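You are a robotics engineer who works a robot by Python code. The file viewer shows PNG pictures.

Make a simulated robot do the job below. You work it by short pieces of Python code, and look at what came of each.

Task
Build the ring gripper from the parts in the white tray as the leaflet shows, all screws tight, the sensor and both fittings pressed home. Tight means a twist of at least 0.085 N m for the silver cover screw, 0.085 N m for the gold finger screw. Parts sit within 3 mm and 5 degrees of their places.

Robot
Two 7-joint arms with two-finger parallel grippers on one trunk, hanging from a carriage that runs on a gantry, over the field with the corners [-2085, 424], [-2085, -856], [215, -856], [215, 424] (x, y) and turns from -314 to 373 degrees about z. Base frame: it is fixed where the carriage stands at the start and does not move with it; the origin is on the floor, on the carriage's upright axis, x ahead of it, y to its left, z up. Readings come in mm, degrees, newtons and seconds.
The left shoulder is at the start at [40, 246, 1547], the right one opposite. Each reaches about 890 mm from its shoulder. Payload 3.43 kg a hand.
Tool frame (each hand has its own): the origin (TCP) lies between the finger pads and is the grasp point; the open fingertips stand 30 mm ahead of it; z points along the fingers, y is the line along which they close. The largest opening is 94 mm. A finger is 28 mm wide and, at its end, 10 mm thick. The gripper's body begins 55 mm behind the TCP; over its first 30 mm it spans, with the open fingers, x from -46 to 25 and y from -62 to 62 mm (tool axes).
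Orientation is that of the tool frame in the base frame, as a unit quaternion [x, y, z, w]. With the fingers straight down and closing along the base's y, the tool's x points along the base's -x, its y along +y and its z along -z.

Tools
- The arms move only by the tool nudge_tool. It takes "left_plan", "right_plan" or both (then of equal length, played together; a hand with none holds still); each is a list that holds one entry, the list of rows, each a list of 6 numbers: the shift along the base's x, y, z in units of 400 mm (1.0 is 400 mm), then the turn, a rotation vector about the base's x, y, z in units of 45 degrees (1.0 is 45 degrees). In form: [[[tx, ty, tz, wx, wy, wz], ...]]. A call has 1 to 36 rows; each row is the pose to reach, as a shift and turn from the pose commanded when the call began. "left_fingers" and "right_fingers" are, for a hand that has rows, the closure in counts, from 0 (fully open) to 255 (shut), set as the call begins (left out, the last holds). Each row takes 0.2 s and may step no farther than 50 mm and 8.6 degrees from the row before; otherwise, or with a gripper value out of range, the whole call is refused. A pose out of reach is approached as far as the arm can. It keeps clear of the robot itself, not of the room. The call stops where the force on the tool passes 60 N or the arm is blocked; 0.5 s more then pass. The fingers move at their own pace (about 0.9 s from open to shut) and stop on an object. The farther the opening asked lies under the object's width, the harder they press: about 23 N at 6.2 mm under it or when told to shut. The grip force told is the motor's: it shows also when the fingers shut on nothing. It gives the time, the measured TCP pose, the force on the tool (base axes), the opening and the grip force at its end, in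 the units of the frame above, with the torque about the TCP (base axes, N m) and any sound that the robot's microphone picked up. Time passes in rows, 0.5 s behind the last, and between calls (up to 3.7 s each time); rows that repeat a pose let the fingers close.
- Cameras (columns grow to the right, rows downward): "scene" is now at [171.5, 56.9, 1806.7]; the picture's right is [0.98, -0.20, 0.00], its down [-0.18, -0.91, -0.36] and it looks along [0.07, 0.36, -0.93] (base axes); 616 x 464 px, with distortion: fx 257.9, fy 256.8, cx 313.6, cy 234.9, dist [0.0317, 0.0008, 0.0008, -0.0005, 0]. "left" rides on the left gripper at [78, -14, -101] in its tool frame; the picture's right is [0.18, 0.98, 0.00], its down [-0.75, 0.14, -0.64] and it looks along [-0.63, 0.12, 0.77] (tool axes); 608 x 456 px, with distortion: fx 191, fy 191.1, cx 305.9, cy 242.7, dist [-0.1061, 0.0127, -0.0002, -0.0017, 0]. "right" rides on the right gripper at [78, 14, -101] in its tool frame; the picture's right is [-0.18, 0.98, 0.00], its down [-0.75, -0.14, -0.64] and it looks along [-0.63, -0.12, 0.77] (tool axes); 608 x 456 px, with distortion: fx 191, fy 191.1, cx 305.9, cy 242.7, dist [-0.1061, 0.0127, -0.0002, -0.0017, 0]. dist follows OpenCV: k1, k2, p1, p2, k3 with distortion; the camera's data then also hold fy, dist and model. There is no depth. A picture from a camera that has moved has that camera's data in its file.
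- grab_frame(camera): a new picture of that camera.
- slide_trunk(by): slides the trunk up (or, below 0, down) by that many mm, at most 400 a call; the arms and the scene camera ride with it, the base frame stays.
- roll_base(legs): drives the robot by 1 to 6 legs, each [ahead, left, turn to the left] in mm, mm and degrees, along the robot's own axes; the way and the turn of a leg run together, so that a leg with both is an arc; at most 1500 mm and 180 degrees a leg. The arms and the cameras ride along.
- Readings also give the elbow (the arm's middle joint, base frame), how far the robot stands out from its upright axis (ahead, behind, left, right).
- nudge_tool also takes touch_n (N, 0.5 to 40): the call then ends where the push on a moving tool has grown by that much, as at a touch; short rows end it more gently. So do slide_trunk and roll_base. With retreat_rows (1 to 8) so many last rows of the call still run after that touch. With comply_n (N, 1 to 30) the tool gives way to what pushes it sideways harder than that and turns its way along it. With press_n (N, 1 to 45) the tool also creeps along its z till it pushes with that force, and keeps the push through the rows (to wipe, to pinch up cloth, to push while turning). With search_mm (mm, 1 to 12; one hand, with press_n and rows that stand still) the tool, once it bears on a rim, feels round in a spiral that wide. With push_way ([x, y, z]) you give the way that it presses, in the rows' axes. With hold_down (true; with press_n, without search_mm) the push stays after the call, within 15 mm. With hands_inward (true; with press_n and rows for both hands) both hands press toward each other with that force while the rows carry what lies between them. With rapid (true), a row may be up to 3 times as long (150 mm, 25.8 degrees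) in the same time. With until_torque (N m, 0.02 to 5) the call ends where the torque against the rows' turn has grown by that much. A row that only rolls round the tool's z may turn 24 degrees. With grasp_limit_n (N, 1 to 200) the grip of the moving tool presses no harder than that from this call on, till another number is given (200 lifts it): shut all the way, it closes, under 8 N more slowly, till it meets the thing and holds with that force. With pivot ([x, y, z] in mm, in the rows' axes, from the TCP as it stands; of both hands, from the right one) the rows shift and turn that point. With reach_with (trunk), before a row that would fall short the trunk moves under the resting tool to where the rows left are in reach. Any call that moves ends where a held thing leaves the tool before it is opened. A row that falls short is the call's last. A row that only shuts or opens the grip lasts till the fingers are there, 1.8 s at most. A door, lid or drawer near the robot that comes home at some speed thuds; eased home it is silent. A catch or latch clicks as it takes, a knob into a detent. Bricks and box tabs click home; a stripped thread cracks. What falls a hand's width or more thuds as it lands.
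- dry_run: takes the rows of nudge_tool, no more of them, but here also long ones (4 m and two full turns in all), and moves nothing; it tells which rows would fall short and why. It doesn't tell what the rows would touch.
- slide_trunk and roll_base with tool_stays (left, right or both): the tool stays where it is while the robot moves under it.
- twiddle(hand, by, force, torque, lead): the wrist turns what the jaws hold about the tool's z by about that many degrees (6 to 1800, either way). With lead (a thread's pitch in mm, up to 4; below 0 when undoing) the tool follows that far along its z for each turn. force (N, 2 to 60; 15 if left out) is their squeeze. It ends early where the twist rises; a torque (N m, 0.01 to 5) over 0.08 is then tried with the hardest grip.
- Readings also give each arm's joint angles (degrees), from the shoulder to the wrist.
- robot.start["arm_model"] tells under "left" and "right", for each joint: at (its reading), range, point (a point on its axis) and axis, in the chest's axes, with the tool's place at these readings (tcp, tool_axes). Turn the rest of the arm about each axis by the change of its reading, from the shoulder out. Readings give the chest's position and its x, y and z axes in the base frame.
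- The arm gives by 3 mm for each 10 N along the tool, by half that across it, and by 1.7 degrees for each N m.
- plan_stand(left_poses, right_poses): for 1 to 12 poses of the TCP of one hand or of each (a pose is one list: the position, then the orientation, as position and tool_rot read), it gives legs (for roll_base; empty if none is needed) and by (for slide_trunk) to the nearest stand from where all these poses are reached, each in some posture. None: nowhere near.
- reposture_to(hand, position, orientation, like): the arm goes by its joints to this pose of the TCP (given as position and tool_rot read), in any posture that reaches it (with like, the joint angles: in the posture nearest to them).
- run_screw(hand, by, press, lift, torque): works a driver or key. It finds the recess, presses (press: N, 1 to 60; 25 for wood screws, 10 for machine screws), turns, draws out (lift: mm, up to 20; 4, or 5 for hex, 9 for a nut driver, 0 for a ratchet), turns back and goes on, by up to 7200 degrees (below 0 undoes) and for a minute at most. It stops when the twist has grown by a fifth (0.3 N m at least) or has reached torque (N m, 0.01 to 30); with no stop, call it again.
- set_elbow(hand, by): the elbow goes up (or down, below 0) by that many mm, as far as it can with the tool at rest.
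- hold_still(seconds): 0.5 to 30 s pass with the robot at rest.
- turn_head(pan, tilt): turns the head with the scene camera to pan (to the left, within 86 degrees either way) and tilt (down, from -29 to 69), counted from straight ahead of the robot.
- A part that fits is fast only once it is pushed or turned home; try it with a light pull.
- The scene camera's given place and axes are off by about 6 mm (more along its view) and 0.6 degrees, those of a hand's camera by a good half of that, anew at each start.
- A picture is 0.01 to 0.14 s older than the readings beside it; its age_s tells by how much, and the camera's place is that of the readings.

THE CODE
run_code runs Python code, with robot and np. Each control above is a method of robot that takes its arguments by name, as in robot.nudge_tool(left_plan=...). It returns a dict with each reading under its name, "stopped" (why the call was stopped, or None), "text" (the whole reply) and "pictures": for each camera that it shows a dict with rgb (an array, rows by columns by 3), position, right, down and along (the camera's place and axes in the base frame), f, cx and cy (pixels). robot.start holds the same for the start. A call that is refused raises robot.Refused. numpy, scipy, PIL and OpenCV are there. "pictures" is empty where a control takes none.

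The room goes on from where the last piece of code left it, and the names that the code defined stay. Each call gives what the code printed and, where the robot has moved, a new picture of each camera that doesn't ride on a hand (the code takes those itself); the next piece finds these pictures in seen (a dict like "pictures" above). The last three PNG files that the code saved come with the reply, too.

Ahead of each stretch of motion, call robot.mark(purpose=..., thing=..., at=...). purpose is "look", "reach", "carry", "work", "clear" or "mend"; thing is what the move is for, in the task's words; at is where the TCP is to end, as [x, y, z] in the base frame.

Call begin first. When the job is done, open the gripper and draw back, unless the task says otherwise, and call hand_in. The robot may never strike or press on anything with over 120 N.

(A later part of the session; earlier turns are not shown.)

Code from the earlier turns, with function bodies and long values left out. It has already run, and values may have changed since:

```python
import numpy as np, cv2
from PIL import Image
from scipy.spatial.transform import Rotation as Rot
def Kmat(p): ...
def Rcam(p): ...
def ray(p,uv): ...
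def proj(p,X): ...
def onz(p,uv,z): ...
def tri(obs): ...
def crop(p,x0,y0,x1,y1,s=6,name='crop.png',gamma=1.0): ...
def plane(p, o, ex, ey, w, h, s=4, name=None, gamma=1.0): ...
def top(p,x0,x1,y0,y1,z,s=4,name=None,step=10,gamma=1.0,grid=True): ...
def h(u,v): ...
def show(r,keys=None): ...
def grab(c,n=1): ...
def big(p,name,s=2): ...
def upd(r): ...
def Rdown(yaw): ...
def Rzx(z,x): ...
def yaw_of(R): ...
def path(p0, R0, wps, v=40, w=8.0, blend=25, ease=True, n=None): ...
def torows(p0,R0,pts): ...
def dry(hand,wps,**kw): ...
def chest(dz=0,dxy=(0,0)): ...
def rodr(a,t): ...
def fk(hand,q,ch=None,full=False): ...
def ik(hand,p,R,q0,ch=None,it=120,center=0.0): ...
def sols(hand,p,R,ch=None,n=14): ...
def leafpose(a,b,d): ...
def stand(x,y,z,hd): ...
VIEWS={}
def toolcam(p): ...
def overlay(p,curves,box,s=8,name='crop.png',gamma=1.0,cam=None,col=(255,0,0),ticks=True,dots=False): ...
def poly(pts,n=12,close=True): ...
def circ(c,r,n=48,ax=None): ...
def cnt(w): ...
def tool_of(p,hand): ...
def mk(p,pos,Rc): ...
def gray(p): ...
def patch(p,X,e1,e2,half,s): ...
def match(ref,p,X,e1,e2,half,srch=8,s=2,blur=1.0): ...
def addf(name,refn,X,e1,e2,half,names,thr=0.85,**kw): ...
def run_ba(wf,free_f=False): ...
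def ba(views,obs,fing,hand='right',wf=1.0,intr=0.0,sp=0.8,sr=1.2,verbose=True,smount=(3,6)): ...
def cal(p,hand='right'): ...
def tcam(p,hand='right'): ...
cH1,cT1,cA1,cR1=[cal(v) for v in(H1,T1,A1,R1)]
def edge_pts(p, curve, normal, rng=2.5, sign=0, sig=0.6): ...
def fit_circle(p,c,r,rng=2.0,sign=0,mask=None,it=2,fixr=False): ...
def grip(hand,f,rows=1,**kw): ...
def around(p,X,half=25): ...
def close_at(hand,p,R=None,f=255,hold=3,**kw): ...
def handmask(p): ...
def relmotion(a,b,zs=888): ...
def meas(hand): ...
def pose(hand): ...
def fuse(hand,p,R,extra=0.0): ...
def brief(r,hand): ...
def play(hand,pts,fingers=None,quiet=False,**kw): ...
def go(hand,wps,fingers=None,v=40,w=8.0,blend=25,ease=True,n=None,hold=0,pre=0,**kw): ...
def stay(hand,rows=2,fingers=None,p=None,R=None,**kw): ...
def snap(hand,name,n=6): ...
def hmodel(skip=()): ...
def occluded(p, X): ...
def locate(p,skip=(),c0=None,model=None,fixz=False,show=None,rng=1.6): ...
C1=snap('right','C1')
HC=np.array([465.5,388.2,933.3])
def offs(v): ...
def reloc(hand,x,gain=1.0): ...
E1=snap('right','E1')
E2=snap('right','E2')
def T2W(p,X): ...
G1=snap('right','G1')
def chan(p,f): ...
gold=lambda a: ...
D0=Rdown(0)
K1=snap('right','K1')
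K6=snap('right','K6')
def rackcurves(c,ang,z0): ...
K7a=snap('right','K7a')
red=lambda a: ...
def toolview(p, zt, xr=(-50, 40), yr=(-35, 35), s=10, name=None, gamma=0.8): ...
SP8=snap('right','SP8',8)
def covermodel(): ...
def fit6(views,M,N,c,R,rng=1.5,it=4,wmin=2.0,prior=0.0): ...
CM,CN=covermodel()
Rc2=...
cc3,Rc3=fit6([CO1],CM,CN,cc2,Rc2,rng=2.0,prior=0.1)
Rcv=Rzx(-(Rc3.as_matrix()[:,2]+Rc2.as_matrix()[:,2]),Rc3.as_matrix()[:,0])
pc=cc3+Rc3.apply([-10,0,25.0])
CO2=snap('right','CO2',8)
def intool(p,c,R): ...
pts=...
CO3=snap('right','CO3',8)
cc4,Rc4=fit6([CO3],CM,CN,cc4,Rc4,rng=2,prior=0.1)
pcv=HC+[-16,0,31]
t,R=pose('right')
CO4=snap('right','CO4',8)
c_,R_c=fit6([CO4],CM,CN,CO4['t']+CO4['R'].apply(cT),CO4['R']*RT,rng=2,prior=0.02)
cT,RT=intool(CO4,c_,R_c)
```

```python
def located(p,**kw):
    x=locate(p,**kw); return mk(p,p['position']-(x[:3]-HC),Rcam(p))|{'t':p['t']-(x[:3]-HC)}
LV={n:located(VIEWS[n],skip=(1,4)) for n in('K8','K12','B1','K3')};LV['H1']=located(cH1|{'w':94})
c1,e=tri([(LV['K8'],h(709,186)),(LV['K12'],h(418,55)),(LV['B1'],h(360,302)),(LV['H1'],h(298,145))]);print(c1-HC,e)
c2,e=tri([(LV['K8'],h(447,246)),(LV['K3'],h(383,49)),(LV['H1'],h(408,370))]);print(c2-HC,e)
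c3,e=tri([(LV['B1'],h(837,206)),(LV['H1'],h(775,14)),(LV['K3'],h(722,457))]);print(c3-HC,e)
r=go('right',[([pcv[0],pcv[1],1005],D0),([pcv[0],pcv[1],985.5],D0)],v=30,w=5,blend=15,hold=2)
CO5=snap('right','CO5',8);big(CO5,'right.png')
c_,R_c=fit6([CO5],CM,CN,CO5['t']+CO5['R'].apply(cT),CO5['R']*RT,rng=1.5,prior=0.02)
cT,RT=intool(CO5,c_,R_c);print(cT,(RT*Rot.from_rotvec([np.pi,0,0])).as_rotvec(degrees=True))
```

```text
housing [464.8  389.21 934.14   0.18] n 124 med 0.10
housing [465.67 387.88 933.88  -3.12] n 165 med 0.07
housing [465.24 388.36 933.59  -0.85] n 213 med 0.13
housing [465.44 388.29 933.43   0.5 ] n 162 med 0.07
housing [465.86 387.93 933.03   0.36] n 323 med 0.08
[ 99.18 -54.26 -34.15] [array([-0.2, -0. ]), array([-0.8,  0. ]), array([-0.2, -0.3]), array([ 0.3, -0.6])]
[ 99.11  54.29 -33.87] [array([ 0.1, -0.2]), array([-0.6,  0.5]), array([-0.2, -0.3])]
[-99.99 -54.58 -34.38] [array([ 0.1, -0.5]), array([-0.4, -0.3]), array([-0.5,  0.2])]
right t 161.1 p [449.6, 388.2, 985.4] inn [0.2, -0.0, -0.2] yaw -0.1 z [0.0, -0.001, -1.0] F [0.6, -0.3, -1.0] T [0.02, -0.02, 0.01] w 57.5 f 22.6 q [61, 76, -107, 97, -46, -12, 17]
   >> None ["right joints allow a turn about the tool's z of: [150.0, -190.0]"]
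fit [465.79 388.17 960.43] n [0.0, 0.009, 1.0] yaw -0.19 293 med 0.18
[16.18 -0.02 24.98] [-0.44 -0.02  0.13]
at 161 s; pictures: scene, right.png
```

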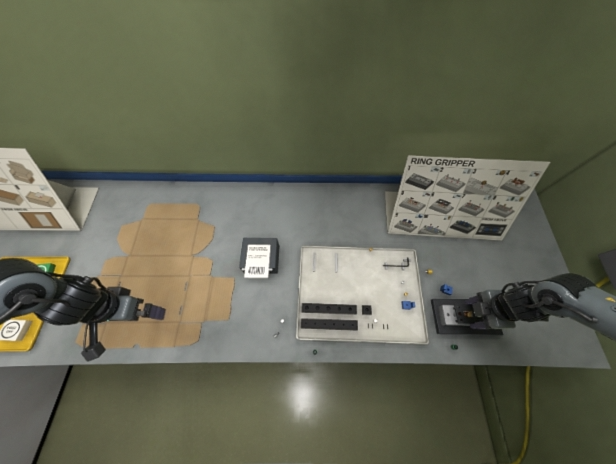

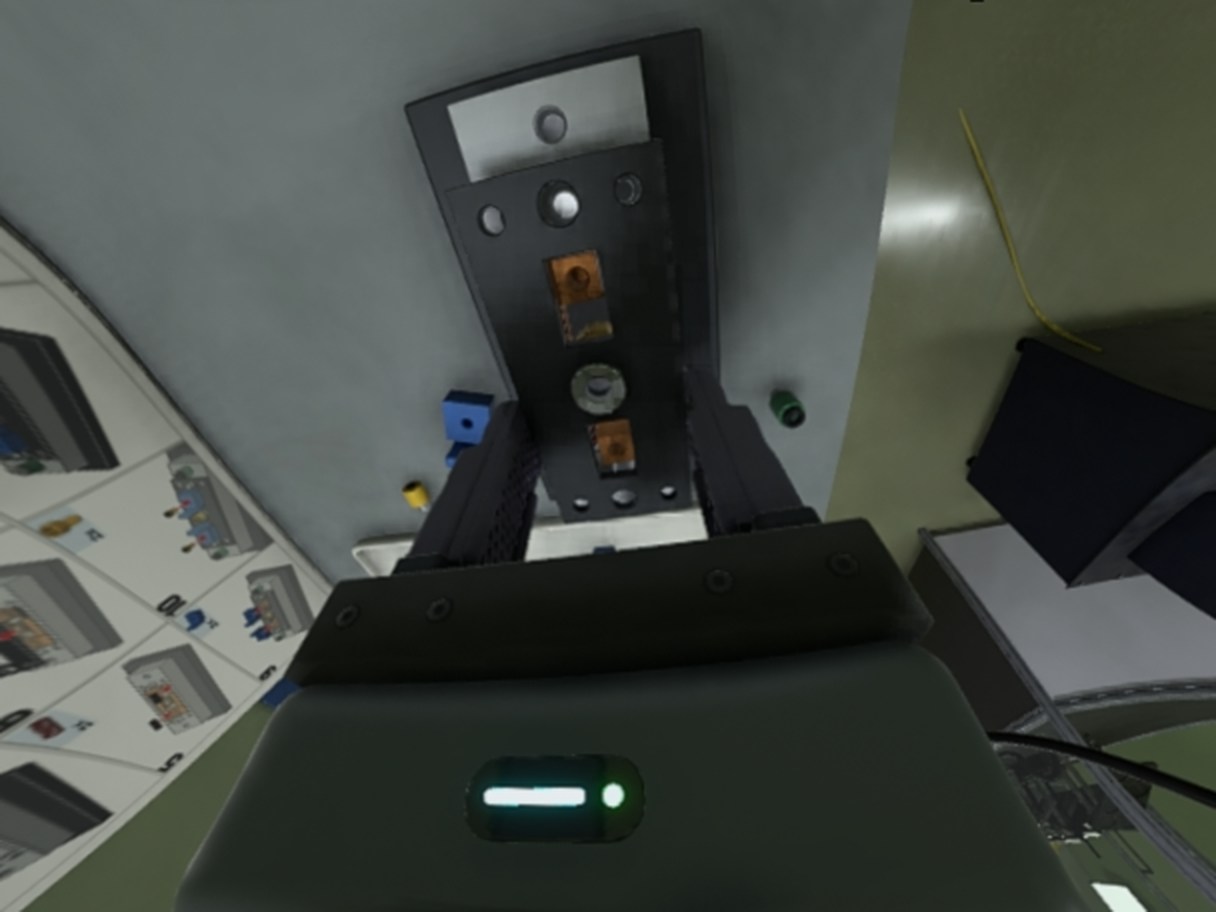

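```python
def segs(lst):
    P_,N_=[],[]
    for a,b,nn,k in lst: P_.append(np.linspace(a,b,k));N_.append(np.tile([*nn,0],(k,1)))
    return np.concatenate(P_).astype(float),np.concatenate(N_).astype(float)
for nm in('K3','K8','H1','B1'):
    o=[]
    for a,b,nn in[((99.7,-50,-34.2),(99.7,50,-34.2),(1,0)),((0,54.6,-34.2),(95,54.6,-34.2),(0,1)),((0,-54.6,-34.2),(95,-54.6,-34.2),(0,-1)),((-99.7,-50,-34.2),(-99.7,50,-34.2),(-1,0)),((88,-26,0),(88,26,0),(1,0)),((66,29,0),(86,29,0),(0,1)),((66,-29,0),(86,-29,0),(0,-1))]:
        M,N=segs([(a,b,nn,30)]);Q,w,ok=edge_pts(LV[nm],M+HC,N,2);ok&=(w>3)&~occluded(LV[nm],M+HC)
        o.append(round(float(np.median(((Q-M-HC)*N).sum(1)[ok])),2) if ok.sum()>4 else None)
    print(nm,o)
t_=np.linspace(0,2*np.pi,24,endpoint=False);n_=np.c_[np.cos(t_),np.sin(t_),0*t_]
def endmodel(ends=(1,),plate=True,x0=68,hole=True):
    L_=[];
    for s in ends: L_+=[((88*s,-27,0),(88*s,27,0),(s,0),30),((x0*s,29,0),(86*s,29,0),(0,1),12),((x0*s,-29,0),(86*s,-29,0),(0,-1),12)]
    if plate: L_+=[((99.7*s,-52,-34.2),(99.7*s,52,-34.2),(s,0),30) for s in ends]+[((-95 if -1 in ends else -10,54.6*s,-34.2),(95 if 1 in ends else 10,54.6*s,-34.2),(0,s),50) for s in(1,-1)]
    M,N=segs(L_)
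    if hole:
        for s in ends: M=np.r_[M,[76*s,0,0]+5*n_];N=np.r_[N,n_]
    return M,N,np.zeros(len(M))
locate(VIEWS['K3'],model=endmodel());locate(VIEWS['K8'],model=endmodel())
x=locate(CO5,model=endmodel());print('cover centre - housing',c_-x[:3])
overlay(CO5,[q for q in x[:3]+endmodel()[0]]+[circ(x[:3]+[54,0,11],4),circ(x[:3]+[33.2,0,16.3],4),circ(x[:3]+[-34.1,0,16.3],4)],(190,5,380,270),5,'c1.png',0.5,dots=True);
```

```text
K3 [-0.63, 0.83, 0.12, None, -0.29, 0.03, -0.05]
K8 [-0.13, 0.81, 0.44, None, -0.03, -0.01, 0.02]
H1 [0.76, 0.29, 0.28, 0.64, -0.3, 0.03, -0.02]
B1 [0.8, None, 0.11, 0.7, -0.03, -0.27, 0.02]
housing [464.68 388.6  934.92  -1.85] n 170 med 0.09
housing [464.96 389.22 936.05   0.14] n 188 med 0.09
housing [464.81 388.25 934.85  -0.71] n 208 med 0.08
cover centre - housing [ 0.98 -0.08 25.57]
at 161 s; pictures: c1.png
```

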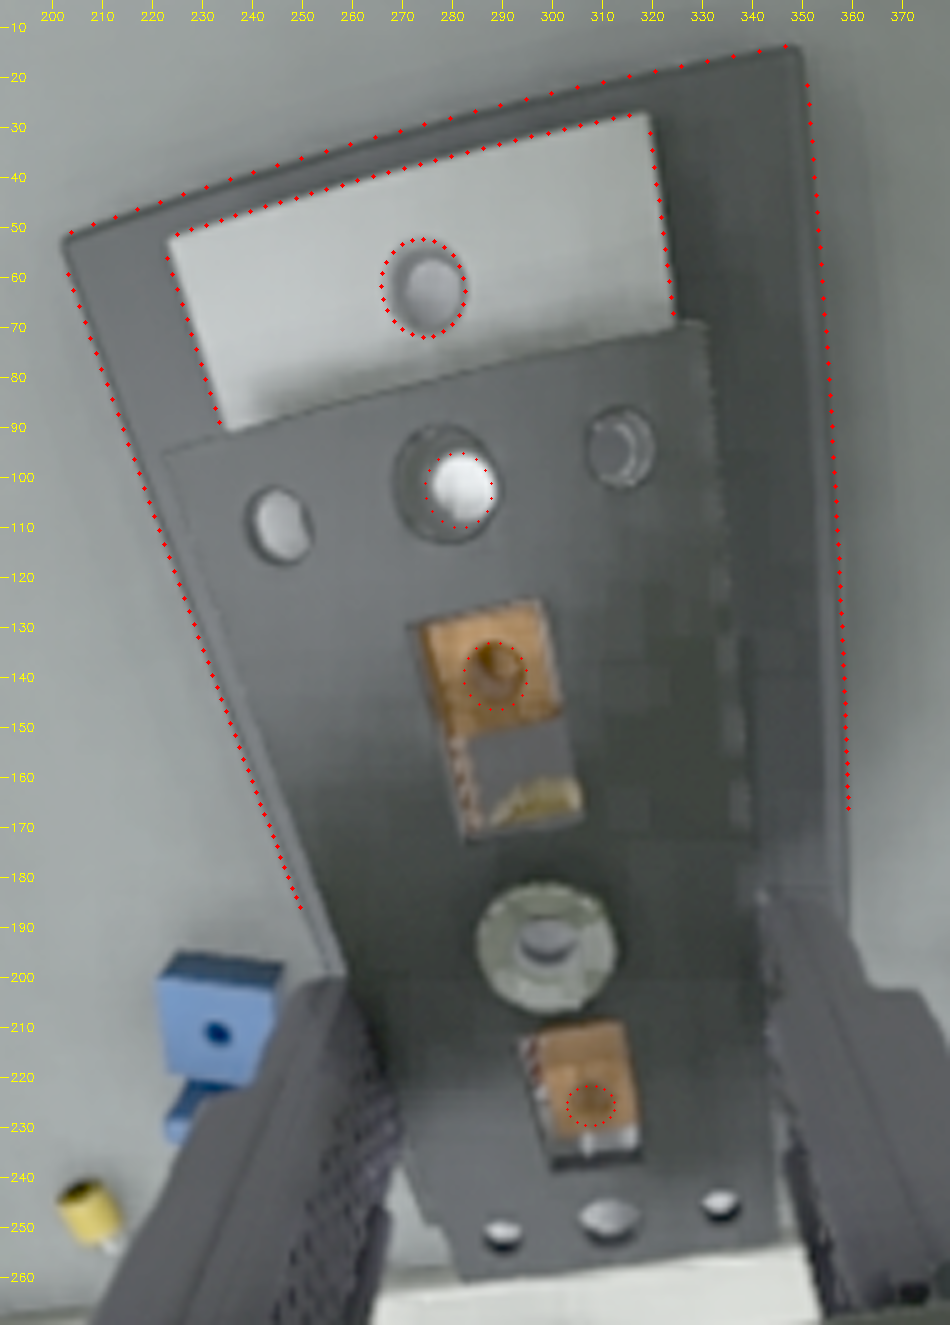

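```python
def endmodel(ends=(1,),plate=True,x0=68,hole=True):
    L_=[];
    for s in ends: L_+=[((87.9*s,-27,0),(87.9*s,27,0),(s,0),30),((x0*s,29,0),(86*s,29,0),(0,1),12),((x0*s,-29,0),(86*s,-29,0),(0,-1),12)]
    if plate: L_+=[((100*s,-52,-34.2),(100*s,52,-34.2),(s,0),20) for s in ends]+[((-95 if -1 in ends else -10,55.1*s,-34.2),(95 if 1 in ends else 10,55.1*s,-34.2),(0,s),40) for s in(1,-1)]
    M,N=segs(L_)
    if hole:
        for s in ends: M=np.r_[M,[76*s,0,0]+5*n_];N=np.r_[N,n_]
    return M,N,np.zeros(len(M))
locate(VIEWS['K3'],model=endmodel());locate(VIEWS['K8'],model=endmodel())
x=locate(CO5,model=endmodel());print('cover centre - housing',c_-x[:3])
reloc('right',np.array([465.3,388.1,933.3]))
Rq=Rdown(0.15)
pcv=HC+[-16.3,0,30.8]
robot.mark(purpose='work',thing='cover',at=pcv.tolist())
pts=[(pcv+[0,0,z],Rq) for z in (20,18.5,17,15.5,14,12.5,11,9.5,8,6,4,2,0.5,-1,-2)]
r=play('right',pts,touch_n=4)
CO6=snap('right','CO6',8);x=locate(CO6,model=endmodel())
c_,R_c=fit6([CO6],CM,CN,CO6['t']+CO6['R'].apply(cT),CO6['R']*RT,rng=1.5,prior=0.02);print('cover centre - housing',c_-x[:3])
overlay(CO6,[],(190,5,380,270),5,'c1.png',0.5,dots=True);
```

```text
housing [465.24 388.67 933.44  -2.49] n 145 med 0.10
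housing [464.85 389.38 934.49  -0.97] n 162 med 0.11
housing [465.07 388.35 933.29  -1.77] n 178 med 0.10
cover centre - housing [ 0.71 -0.17 27.13]
right t 164.9 p [449.2, 388.2, 964.7] inn [-0.3, 0.2, 0.0] yaw 0.1 z [0.001, -0.001, -1.0] F [-0.2, -0.2, -0.2] T [0.05, 0.07, 0.02] w 57.5 f 23.4 q [59, 74, -107, 94, -43, -11, 17]
   >> stopped in row 15 (right hand): the force on the tool changed by as much as was asked; the commanded pose now lies on the row's line, as far along as the tool got ["right joints allow a turn about the tool's z of: [160.0, -190.0]", "stopped in row 15 (right hand): the force on the tool changed by as much as was asked; the commanded pose now lies on the row's line, as far along as the tool got"]
housing [466.09 388.52 933.8    1.71] n 176 med 0.09
fit [465.31 388.29 939.77] n [-0.007, 0.003, 1.0] yaw -0.01 255 med 0.14
cover centre - housing [-0.78 -0.22  5.97]
at 165 s; pictures: scene, c1.png
```

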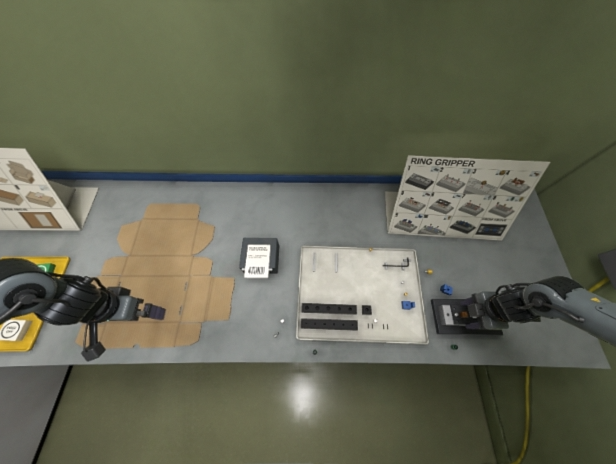

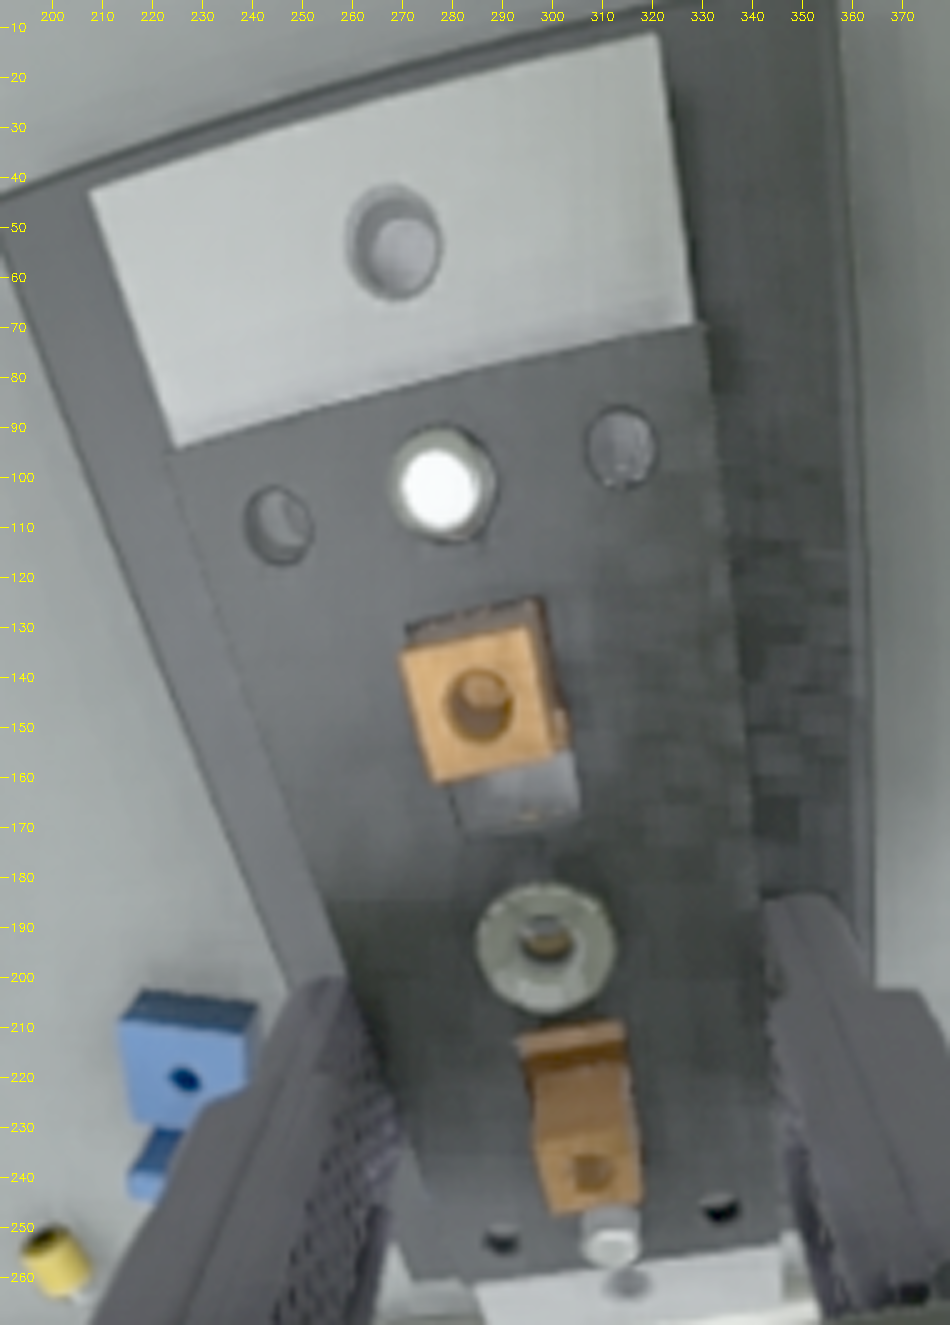

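```python
reloc('right',x,0.6)
SC={}
SC['a'],e=tri([(cT1,h(654,68)),(cA1,h(484.5,223)),(C1,h(418,483))]);print(SC['a'],e)
SC['b'],e=tri([(cT1,h(496,397)),(SP8,h(509,411)),(G1,h(285,324)),(cH1,h(916,377))]);print(SC['b'],e)
SC['c'],e=tri([(E1,h(716,328)),(K6,h(666,290)),(K1,h(796,471))]);print(SC['c'],e)
a=top(E2,-170,-130,305,345,884,16,None,5,grid=True);b=top(K7a,-170,-130,305,345,884,16,None,5,grid=True)
Image.fromarray(np.hstack([a,b])).save('t1.png')
a=top(G1,200,330,535,605,893,10,None,10,grid=True,gamma=0.7);b=top(SP8,200,330,535,605,893,10,None,10,grid=True,gamma=0.7)
Image.fromarray(np.vstack([a,b])).save('t2.png')
```

```text
[168.58 370.15 898.97] [array([-0.7, -0.7]), array([0.3, 0.1]), array([0.4, 0.2])]
[274.76 498.21 899.69] [array([-0.1,  0.9]), array([2.1, 0.4]), array([1. , 0.4]), array([-0.2,  0.3])]
[-133.5   368.65  895.82] [array([-0.5, -0.3]), array([-0.9,  0.9]), array([ 0.5, -0.1])]
at 165 s; pictures: t1.png, t2.png
```

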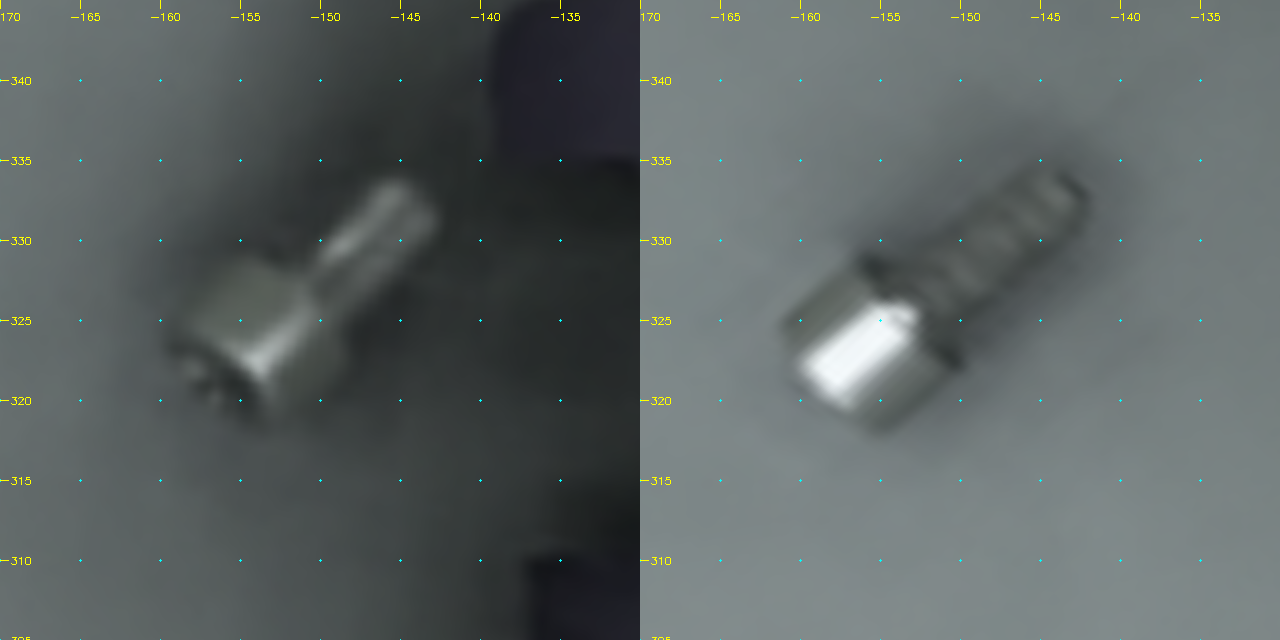

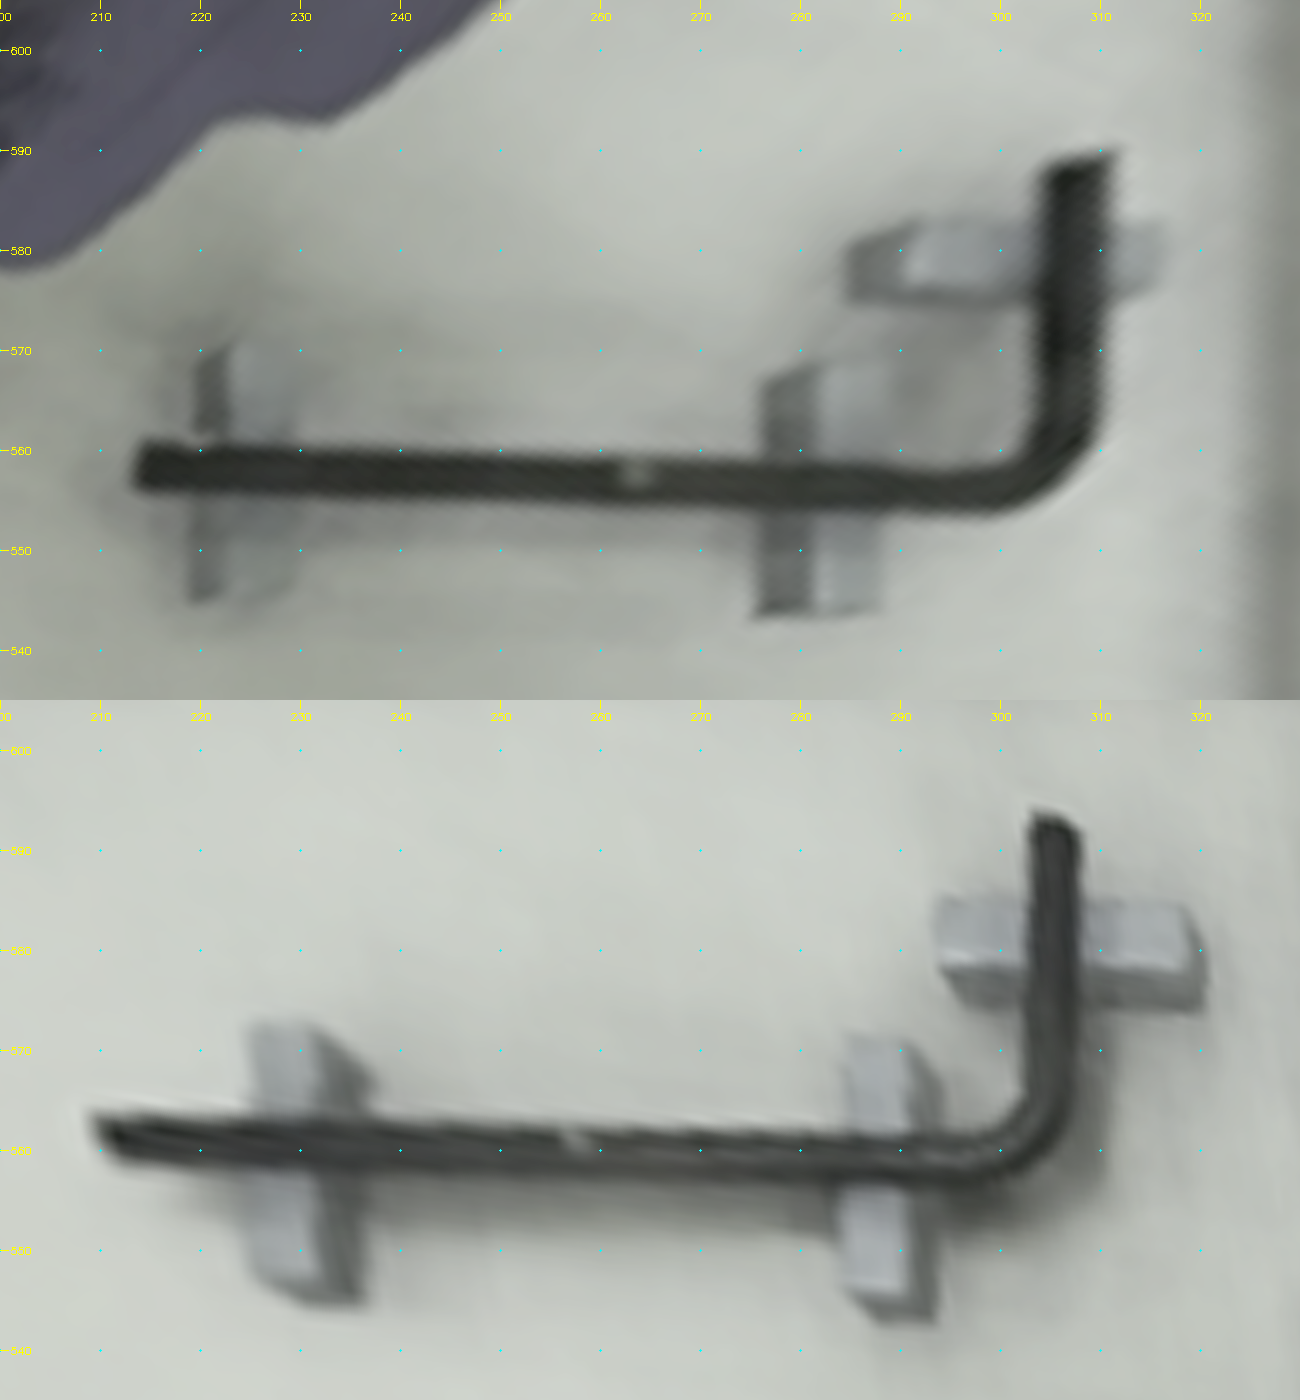

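```python
def clearance(hx,hy,yaw,ox,gap,obst):
    # least distance from the fingers' footprint to the obstacles; the screw sits at tool x=ox
    a=np.radians(yaw);e1=np.array([np.cos(a),np.sin(a)]);e2=np.array([-e1[1],e1[0]]);d=obst-[hx,hy]
    x_=d@e1+ox;y_=np.abs(d@e2)
    return np.min(np.hypot(np.maximum(np.abs(x_)-14,0),np.maximum(np.maximum(gap/2-y_,y_-gap/2-10.5),0)))
posts=np.r_[poly([(-41.3,-7.5),(-27,-7.5),(-27,7.5),(-41.3,7.5)],30),poly([(40.6,-7.5),(26,-7.5),(26,7.5),(40.6,7.5)],30)]
for ox in(9,):
    for gap in(8.6,15):
        print(ox,gap,[(y,round(float(clearance(-54,19,y,ox,gap,posts)),1)) for y in range(75,-170,-15)])
p,_=pose('right')
Ra=Rdown(45)
q=SC['a']-Ra.apply([9,0,0])
robot.mark(purpose='reach',thing='first silver screw',at=[q[0],q[1],928])
r=go('right',[(p+[0,0,35],D0),([q[0],q[1],990],Ra),([q[0],q[1],952],Ra)],fingers=cnt(66),pre=2,blend=20,n=4) if False else None
pts=[(p,D0)]*2+path(p,D0,[(p+[0,0,28],D0)],v=15)[:-1]
r=play('right',pts+[(p+[-12,0,36],D0)],fingers=cnt(66))
CO7=snap('right','CO7',8);big(CO7,'right.png')
r=go('right',[([q[0],q[1],990],Ra),([q[0],q[1],952],Ra)],fingers=cnt(20),blend=20,hold=1)
SA1=snap('right','SA1',8)
toolview(SA1,903,(-15,35),(-25,25),16,'t1.png');
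```

```text
9 8.6 [(75, 0.4), (60, 1.9), (45, 2.3), (30, 1.5), (15, 4.0), (0, 7.7), (-15, 10.2), (-30, 11.8), (-45, 12.6), (-60, 11.3), (-75, 9.4), (-90, 6.5), (-105, 2.8), (-120, 1.9), (-135, 2.3), (-150, 1.5), (-165, 0.0)]
9 15 [(75, 0.0), (60, 0.0), (45, 0.0), (30, 0.0), (15, 3.2), (0, 7.7), (-15, 10.2), (-30, 12.4), (-45, 13.8), (-60, 11.5), (-75, 9.4), (-90, 6.5), (-105, 2.0), (-120, 0.0), (-135, 0.0), (-150, 0.0), (-165, 0.0)]
right t 166.5 p [436.8, 388.3, 1000.2] inn [-0.5, 1.8, -1.2] yaw -0.0 z [0.001, -0.0, -1.0] F [0.4, 0.0, 0.6] T [0.0, 0.0, 0.0] w 65.6 f 0.1 q [62, 77, -105, 100, -49, -13, 19]
   >> None ["right joints allow a turn about the tool's z of: [150.0, -190.0]"]
right t 169.0 p [162.3, 363.9, 952.3] inn [0.2, 0.5, 0.9] yaw 45.0 z [-0.001, 0.0, -1.0] F [-0.3, -0.1, 0.5] T [0.0, -0.03, 0.0] w 19.5 f 0.0 q [58, 42, -110, 107, -55, -34, 13]
   >> None ["right joints allow a turn about the tool's z of: [170.0, -200.0]"]
at 169 s; pictures: scene, right.png, t1.png
```

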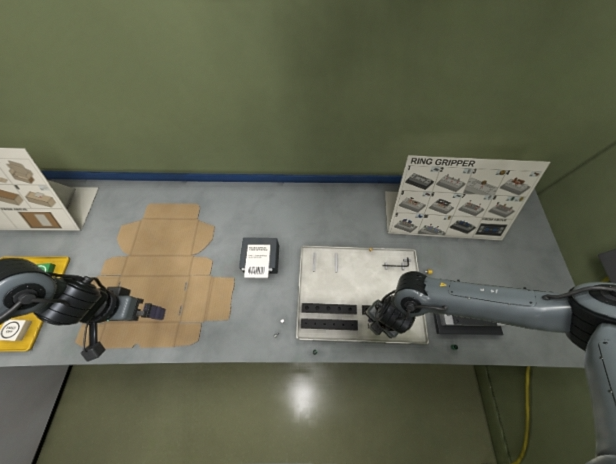

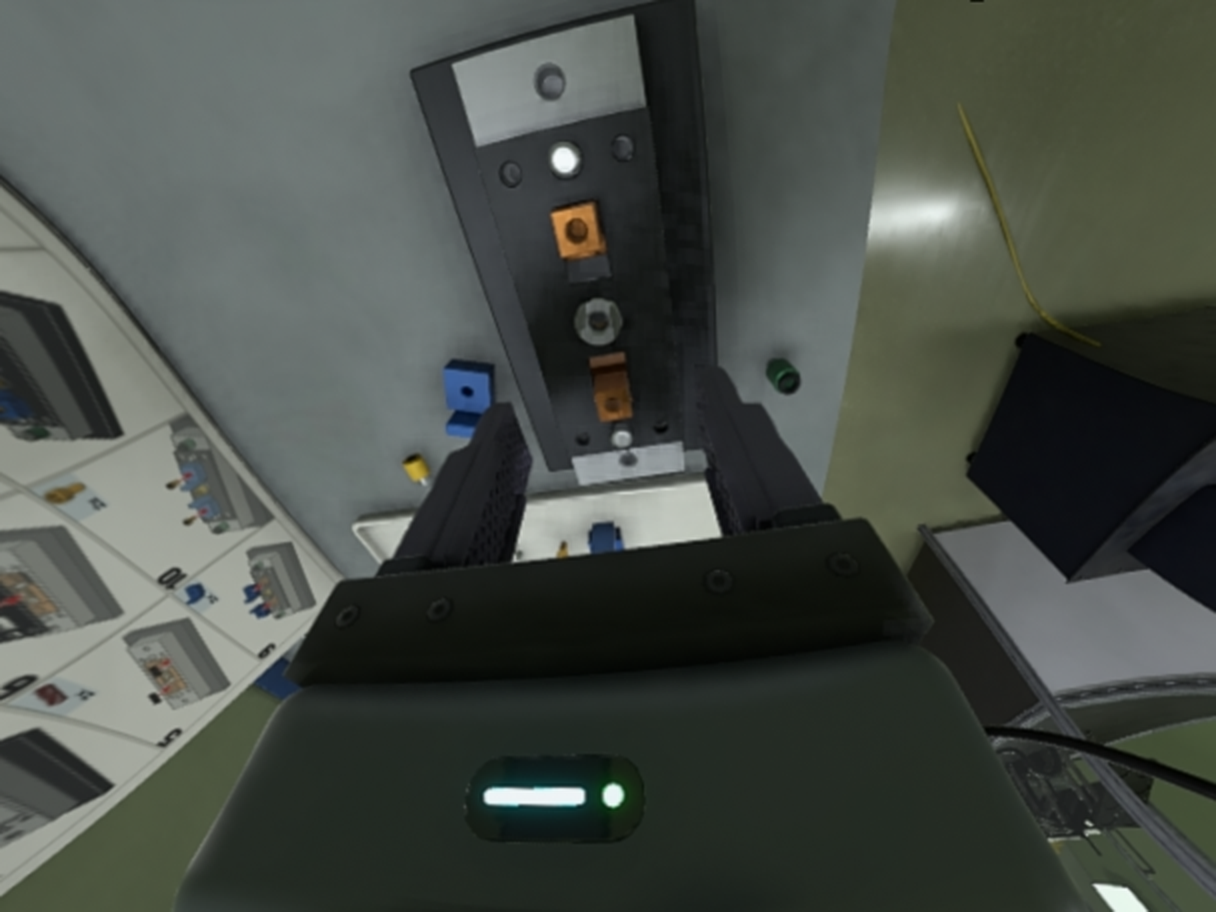

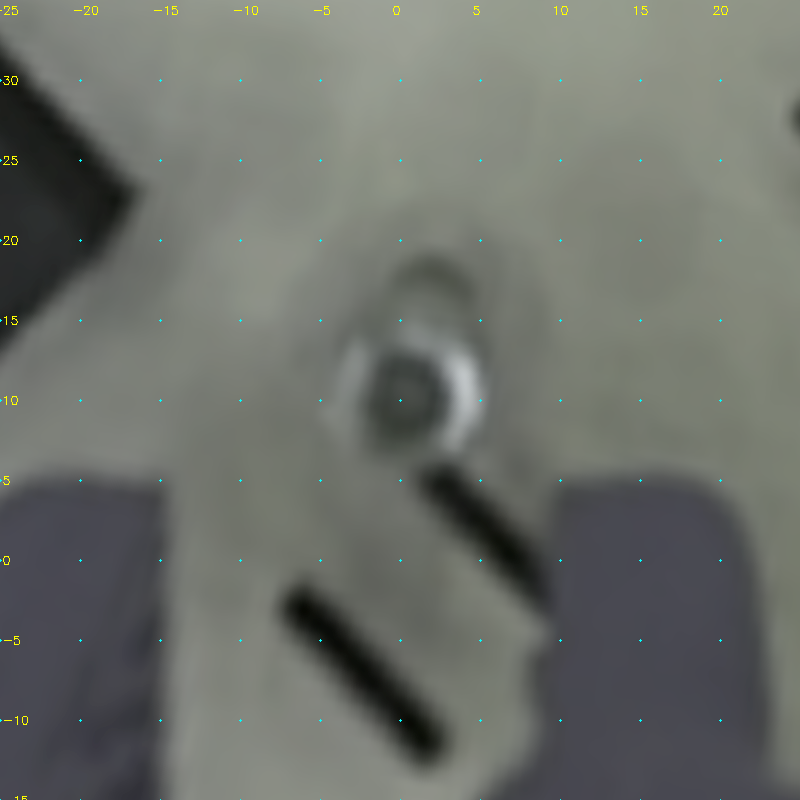

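```python
t,R=pose('right');q=t+R.apply([0.3,0.3,0]);q[2]=927.5
r=go('right',[(q,Ra)],v=12)
SA2=snap('right','SA2',8);a=toolview(SA2,902.5,(-5,30),(-18,18),18)
r=stay('right',3,255)
SA3=snap('right','SA3',8);b=toolview(SA3,902.5,(-5,30),(-18,18),18)
Image.fromarray(np.hstack([a,b])).save('t1.png')
```

```text
right t 170.0 p [162.7, 363.9, 927.1] inn [0.0, -0.0, -1.3] yaw 45.0 z [-0.0, 0.0, -1.0] F [-0.7, -0.5, -0.2] T [-0.04, -0.03, 0.02] w 19.5 f 0.2 q [56, 41, -110, 103, -51, -34, 10]
   >> None ["right joints allow a turn about the tool's z of: [360.0, -200.0]"]
right t 171.4 p [162.8, 364.0, 927.0] inn [0.5, 0.1, -0.8] yaw 45.0 z [-0.0, 0.0, -1.0] F [-0.7, 0.2, -0.2] T [-0.01, 0.02, -0.03] w 8.8 f 23.0 q [56, 41, -110, 103, -51, -34, 10]
   >> None ["right joints allow a turn about the tool's z of: [360.0, -200.0]"]
at 171 s; pictures: scene, t1.png
```

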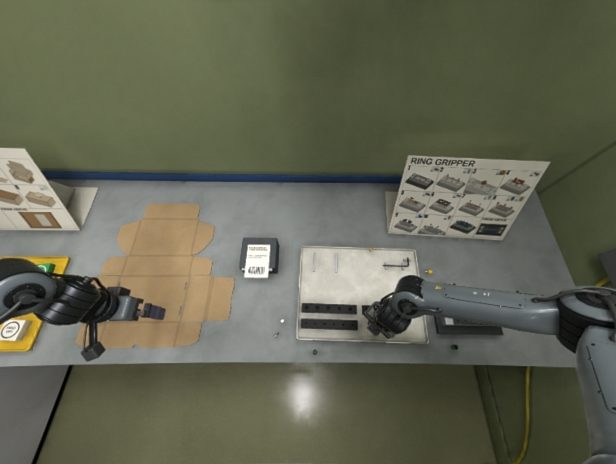

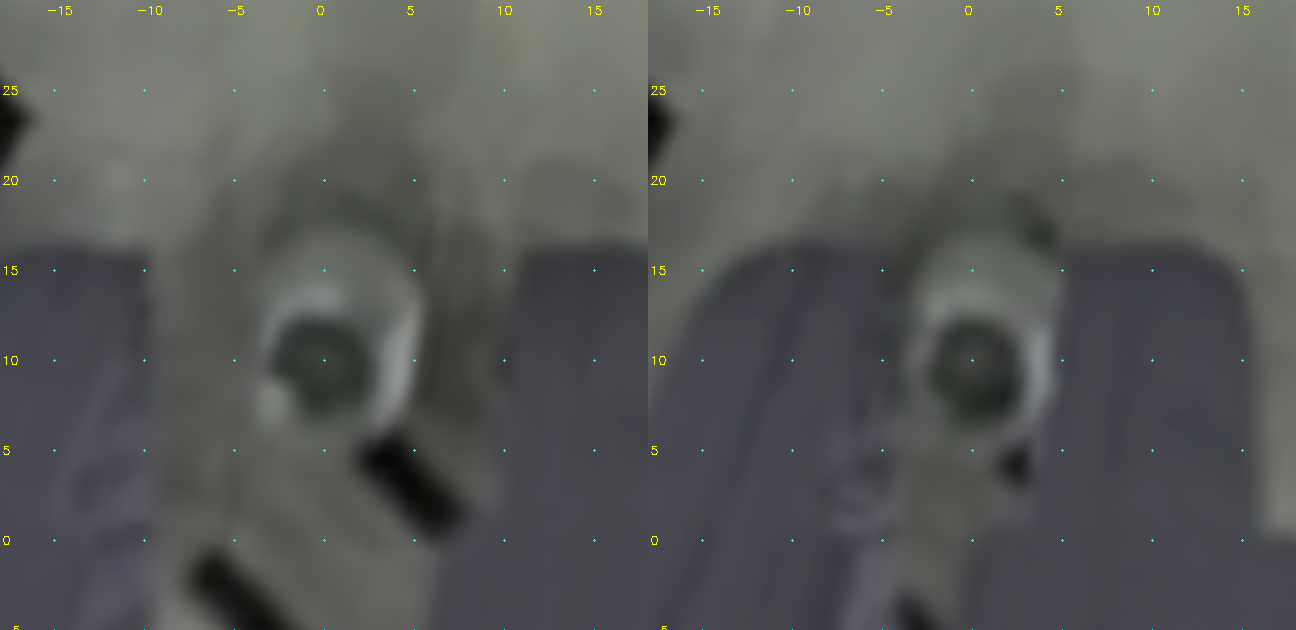

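```python
scT=np.array([9.4,0,42.8])
def hover_over(hand,holeXY,zt,R,tipT,lift=75,zhigh=30,**kw):
    q=HC+[holeXY[0],holeXY[1],zt]-R.apply(tipT); p,R0=pose(hand); qh=q.copy(); qh[2]=HC[2]+zhigh+tipT[2]
    return go(hand,[(np.array([p[0],p[1],min(p[2]+lift,qh[2])]),R0),(qh,R),(q,R)],blend=15,hold=2,**kw)
def blocked(p,X):
    # is the line of sight to X cut by the housing's block?
    out=np.zeros(len(X),bool);c=p['position']
    for z in np.linspace(-33,6,14):
        f=(HC[2]+z-c[2])/(X[:,2]-c[2]);S_=c+(X-c)*f[:,None]-HC
        out|=(f<0.995)&(np.abs(S_[:,0])<(90 if z<0.1 else 66))&(np.abs(S_[:,1])<31)
    return out
def covered_model(p,hole=True,extra=None):
    M,N,_=endmodel(ends=(1,-1),hole=hole,x0=67)
    M2,N2=segs([((64.2*s,-27,6),(64.2*s,27,6),(s,0),24) for s in(1,-1)]+[((-60,29*s,6),(60,29*s,6),(0,s),40) for s in(1,-1)])
    M=np.r_[M,M2];N=np.r_[N,N2]
    if extra is not None: M=np.r_[M,extra[0]];N=np.r_[N,extra[1]]
    k=~blocked(p,M+HC); return M[k],N[k],np.zeros(k.sum())
def loc2(p,show=None,**kw):
    m=covered_model(p,**kw); x=locate(p,model=m,rng=2.0)
    if show:
        X=m[0]+x[:3];X=X[~occluded(p,X)];uv=proj(p,X);lo=np.maximum(uv.min(0)-10,0);hi=np.minimum(uv.max(0)+10,[608,300])
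        overlay(p,[q for q in X],(*lo,*hi),max(2,int(1200/max(hi-lo))),show,0.6)
    return x
loc2(CO7)
robot.mark(purpose='carry',thing='first silver screw',at=(HC+[-54,19,-2]-Ra.apply(scT)).tolist())
r=hover_over('right',(-54,19),10,Ra,scT)
SA4=snap('right','SA4',8);x=loc2(SA4,'c1.png')
toolview(SA4,x[2]+6,(-10,40),(-25,25),16,'t1.png',0.5);print(SA4['R'].inv().apply(x[:3]+[-54,19,6]-SA4['t']))
```

```text
housing [465.48 386.85 934.34   0.11] n 326 med 0.15
right t 174.1 p [404.2, 400.9, 985.8] inn [-2.0, 1.2, -0.9] yaw 45.0 z [-0.0, 0.0, -1.0] F [0.0, 0.8, -0.1] T [0.02, -0.01, 0.02] w 8.8 f 23.1 q [64, 72, -109, 100, -48, -15, -21]
   >> None ["right joints allow a turn about the tool's z of: [200.0, -160.0]"]
housing [465.15 387.61 934.36  -1.81] n 171 med 0.07
[ 8.91  0.87 45.46]
at 174 s; pictures: scene, c1.png, t1.png
```

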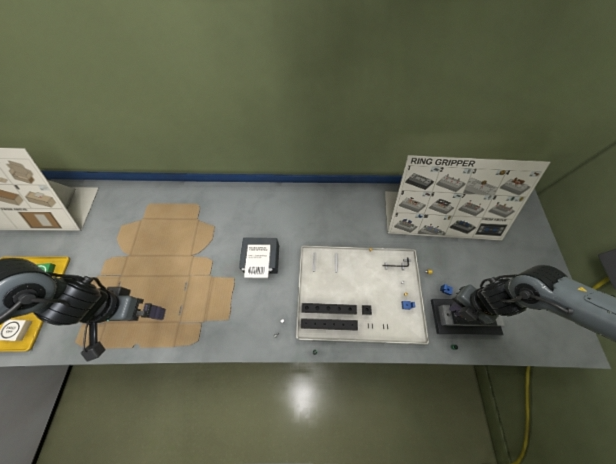

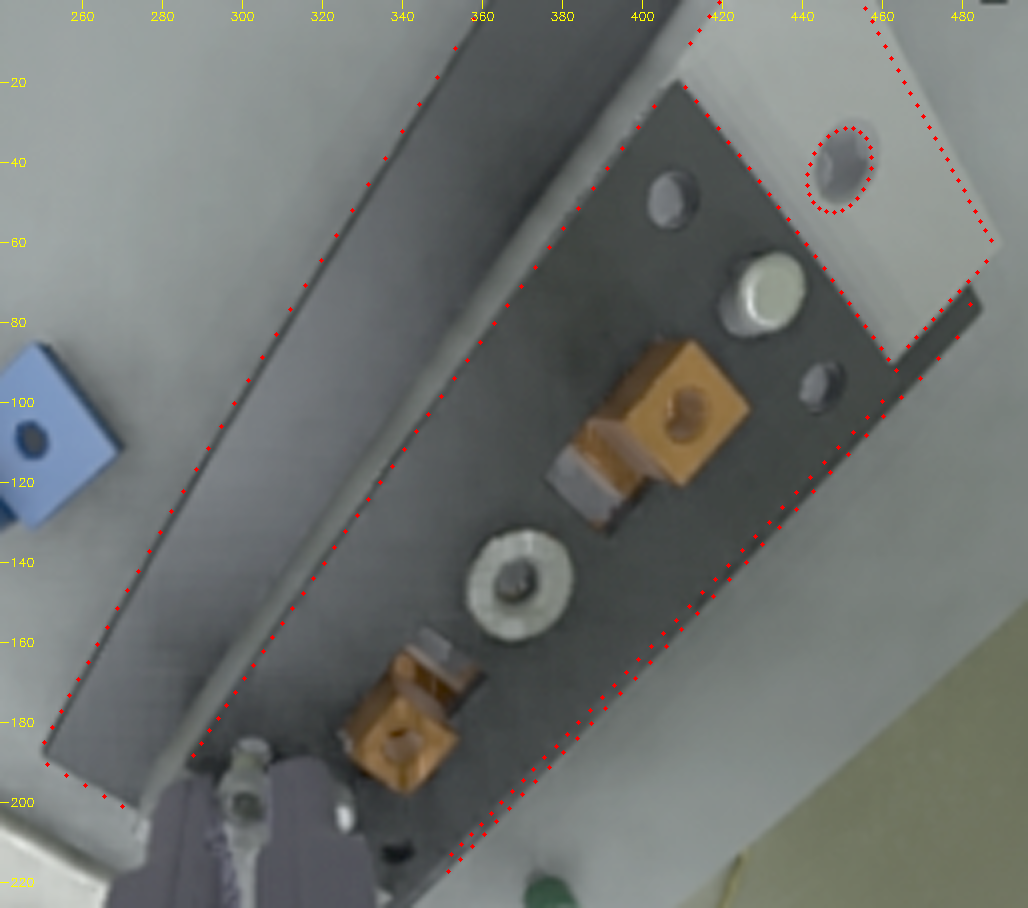

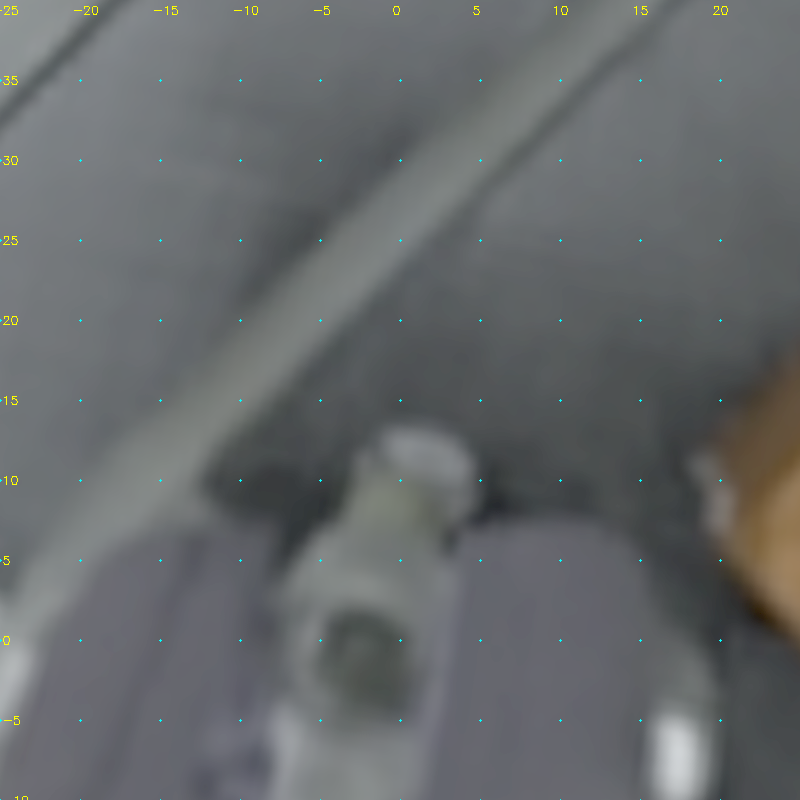

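```python
def insert(hand,dT,R,zs,touch=3):
    # shift by dT in the tool's x, y, then go down by the listed amounts
    t,Rn=pose(hand);q=t+Rn.apply([dT[0],dT[1],0])
    return play(hand,[(q-[0,0,z],R) for z in zs],touch_n=touch)
reloc('right',x)
robot.mark(purpose='work',thing='first silver screw',at=(HC+[-54,19,-2]-Ra.apply(scT)).tolist())
r=insert('right',(0.0,1.1),Ra,[0.5,2,4,6,7.5,9,10.5,12,13.5])
SA5=snap('right','SA5',8);x=loc2(SA5);print('tip',SA5['t']+SA5['R'].apply(scT)-x[:3])
toolview(SA5,x[2]+6,(-10,40),(-25,25),16,'t1.png',0.5);
```

```text
right t 176.3 p [405.3, 400.7, 975.7] inn [0.5, -1.0, 0.1] yaw 45.0 z [-0.0, 0.001, -1.0] F [0.1, 1.8, -1.6] T [0.05, 0.01, 0.01] w 8.8 f 22.8 q [63, 71, -109, 99, -46, -15, -22]
   >> stopped in row 8 (right hand): the force on the tool changed by as much as was asked; the commanded pose now lies on the row's line, as far along as the tool got ["right joints allow a turn about the tool's z of: [200.0, -160.0]", "stopped in row 8 (right hand): the force on the tool changed by as much as was asked; the commanded pose now lies on the row's line, as far along as the tool got"]
housing [465.43 388.13 933.01  -3.34] n 123 med 0.12
tip [-53.51  19.2   -0.07]
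at 176 s; pictures: scene, t1.png
```

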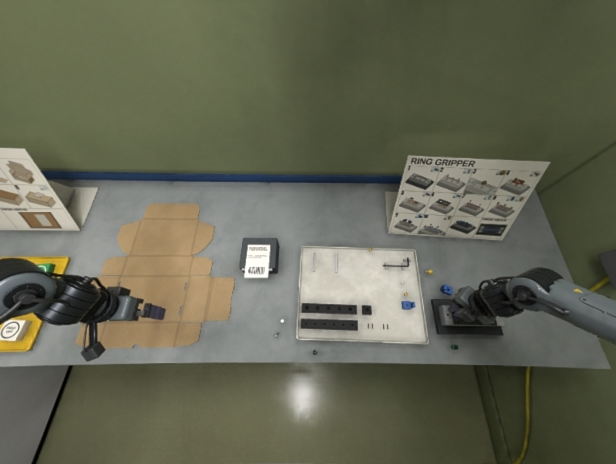

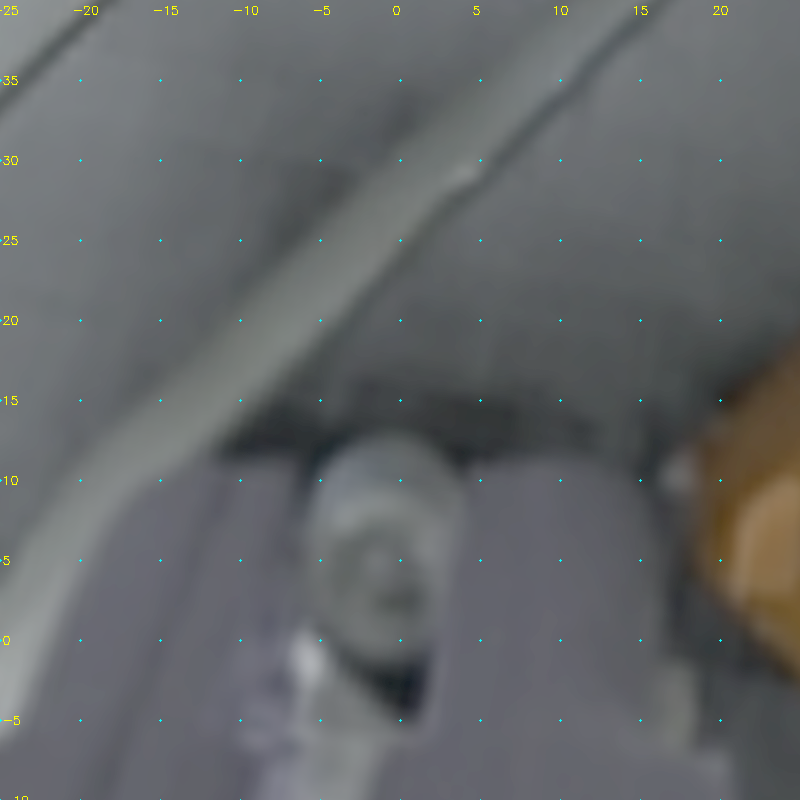

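```python
reloc('right',x,0.7)
robot.mark(purpose='clear',thing='first silver screw',at=[400,405,1000])
p,_=pose('right')
r=play('right',[(p,Ra)]*3+path(p,Ra,[(p+[0,0,14],Ra),(p+[-12,0,26],Ra)],v=10,blend=5),fingers=cnt(12.5))
SA6=snap('right','SA6',8);x=loc2(SA6)
hc=x[:3]+[-54,19,0]
overlay(SA6,[circ(hc+[0,0,17],4.5),circ(hc+[0,0,10],4.5)],around(SA6,hc+[0,0,12],28),18,'c1.png',0.6,dots=True);
```

```text
right t 178.4 p [393.3, 400.6, 1001.9] inn [-0.6, -0.9, -0.3] yaw 45.0 z [-0.0, 0.0, -1.0] F [0.8, 0.2, -0.1] T [0.0, -0.01, 0.01] w 12.9 f 0.1 q [65, 73, -108, 104, -50, -16, -19]
   >> None ["right joints allow a turn about the tool's z of: [190.0, -160.0]"]
housing [466.36 388.36 934.55  -1.71] n 228 med 0.13
at 178 s; pictures: scene, c1.png
```

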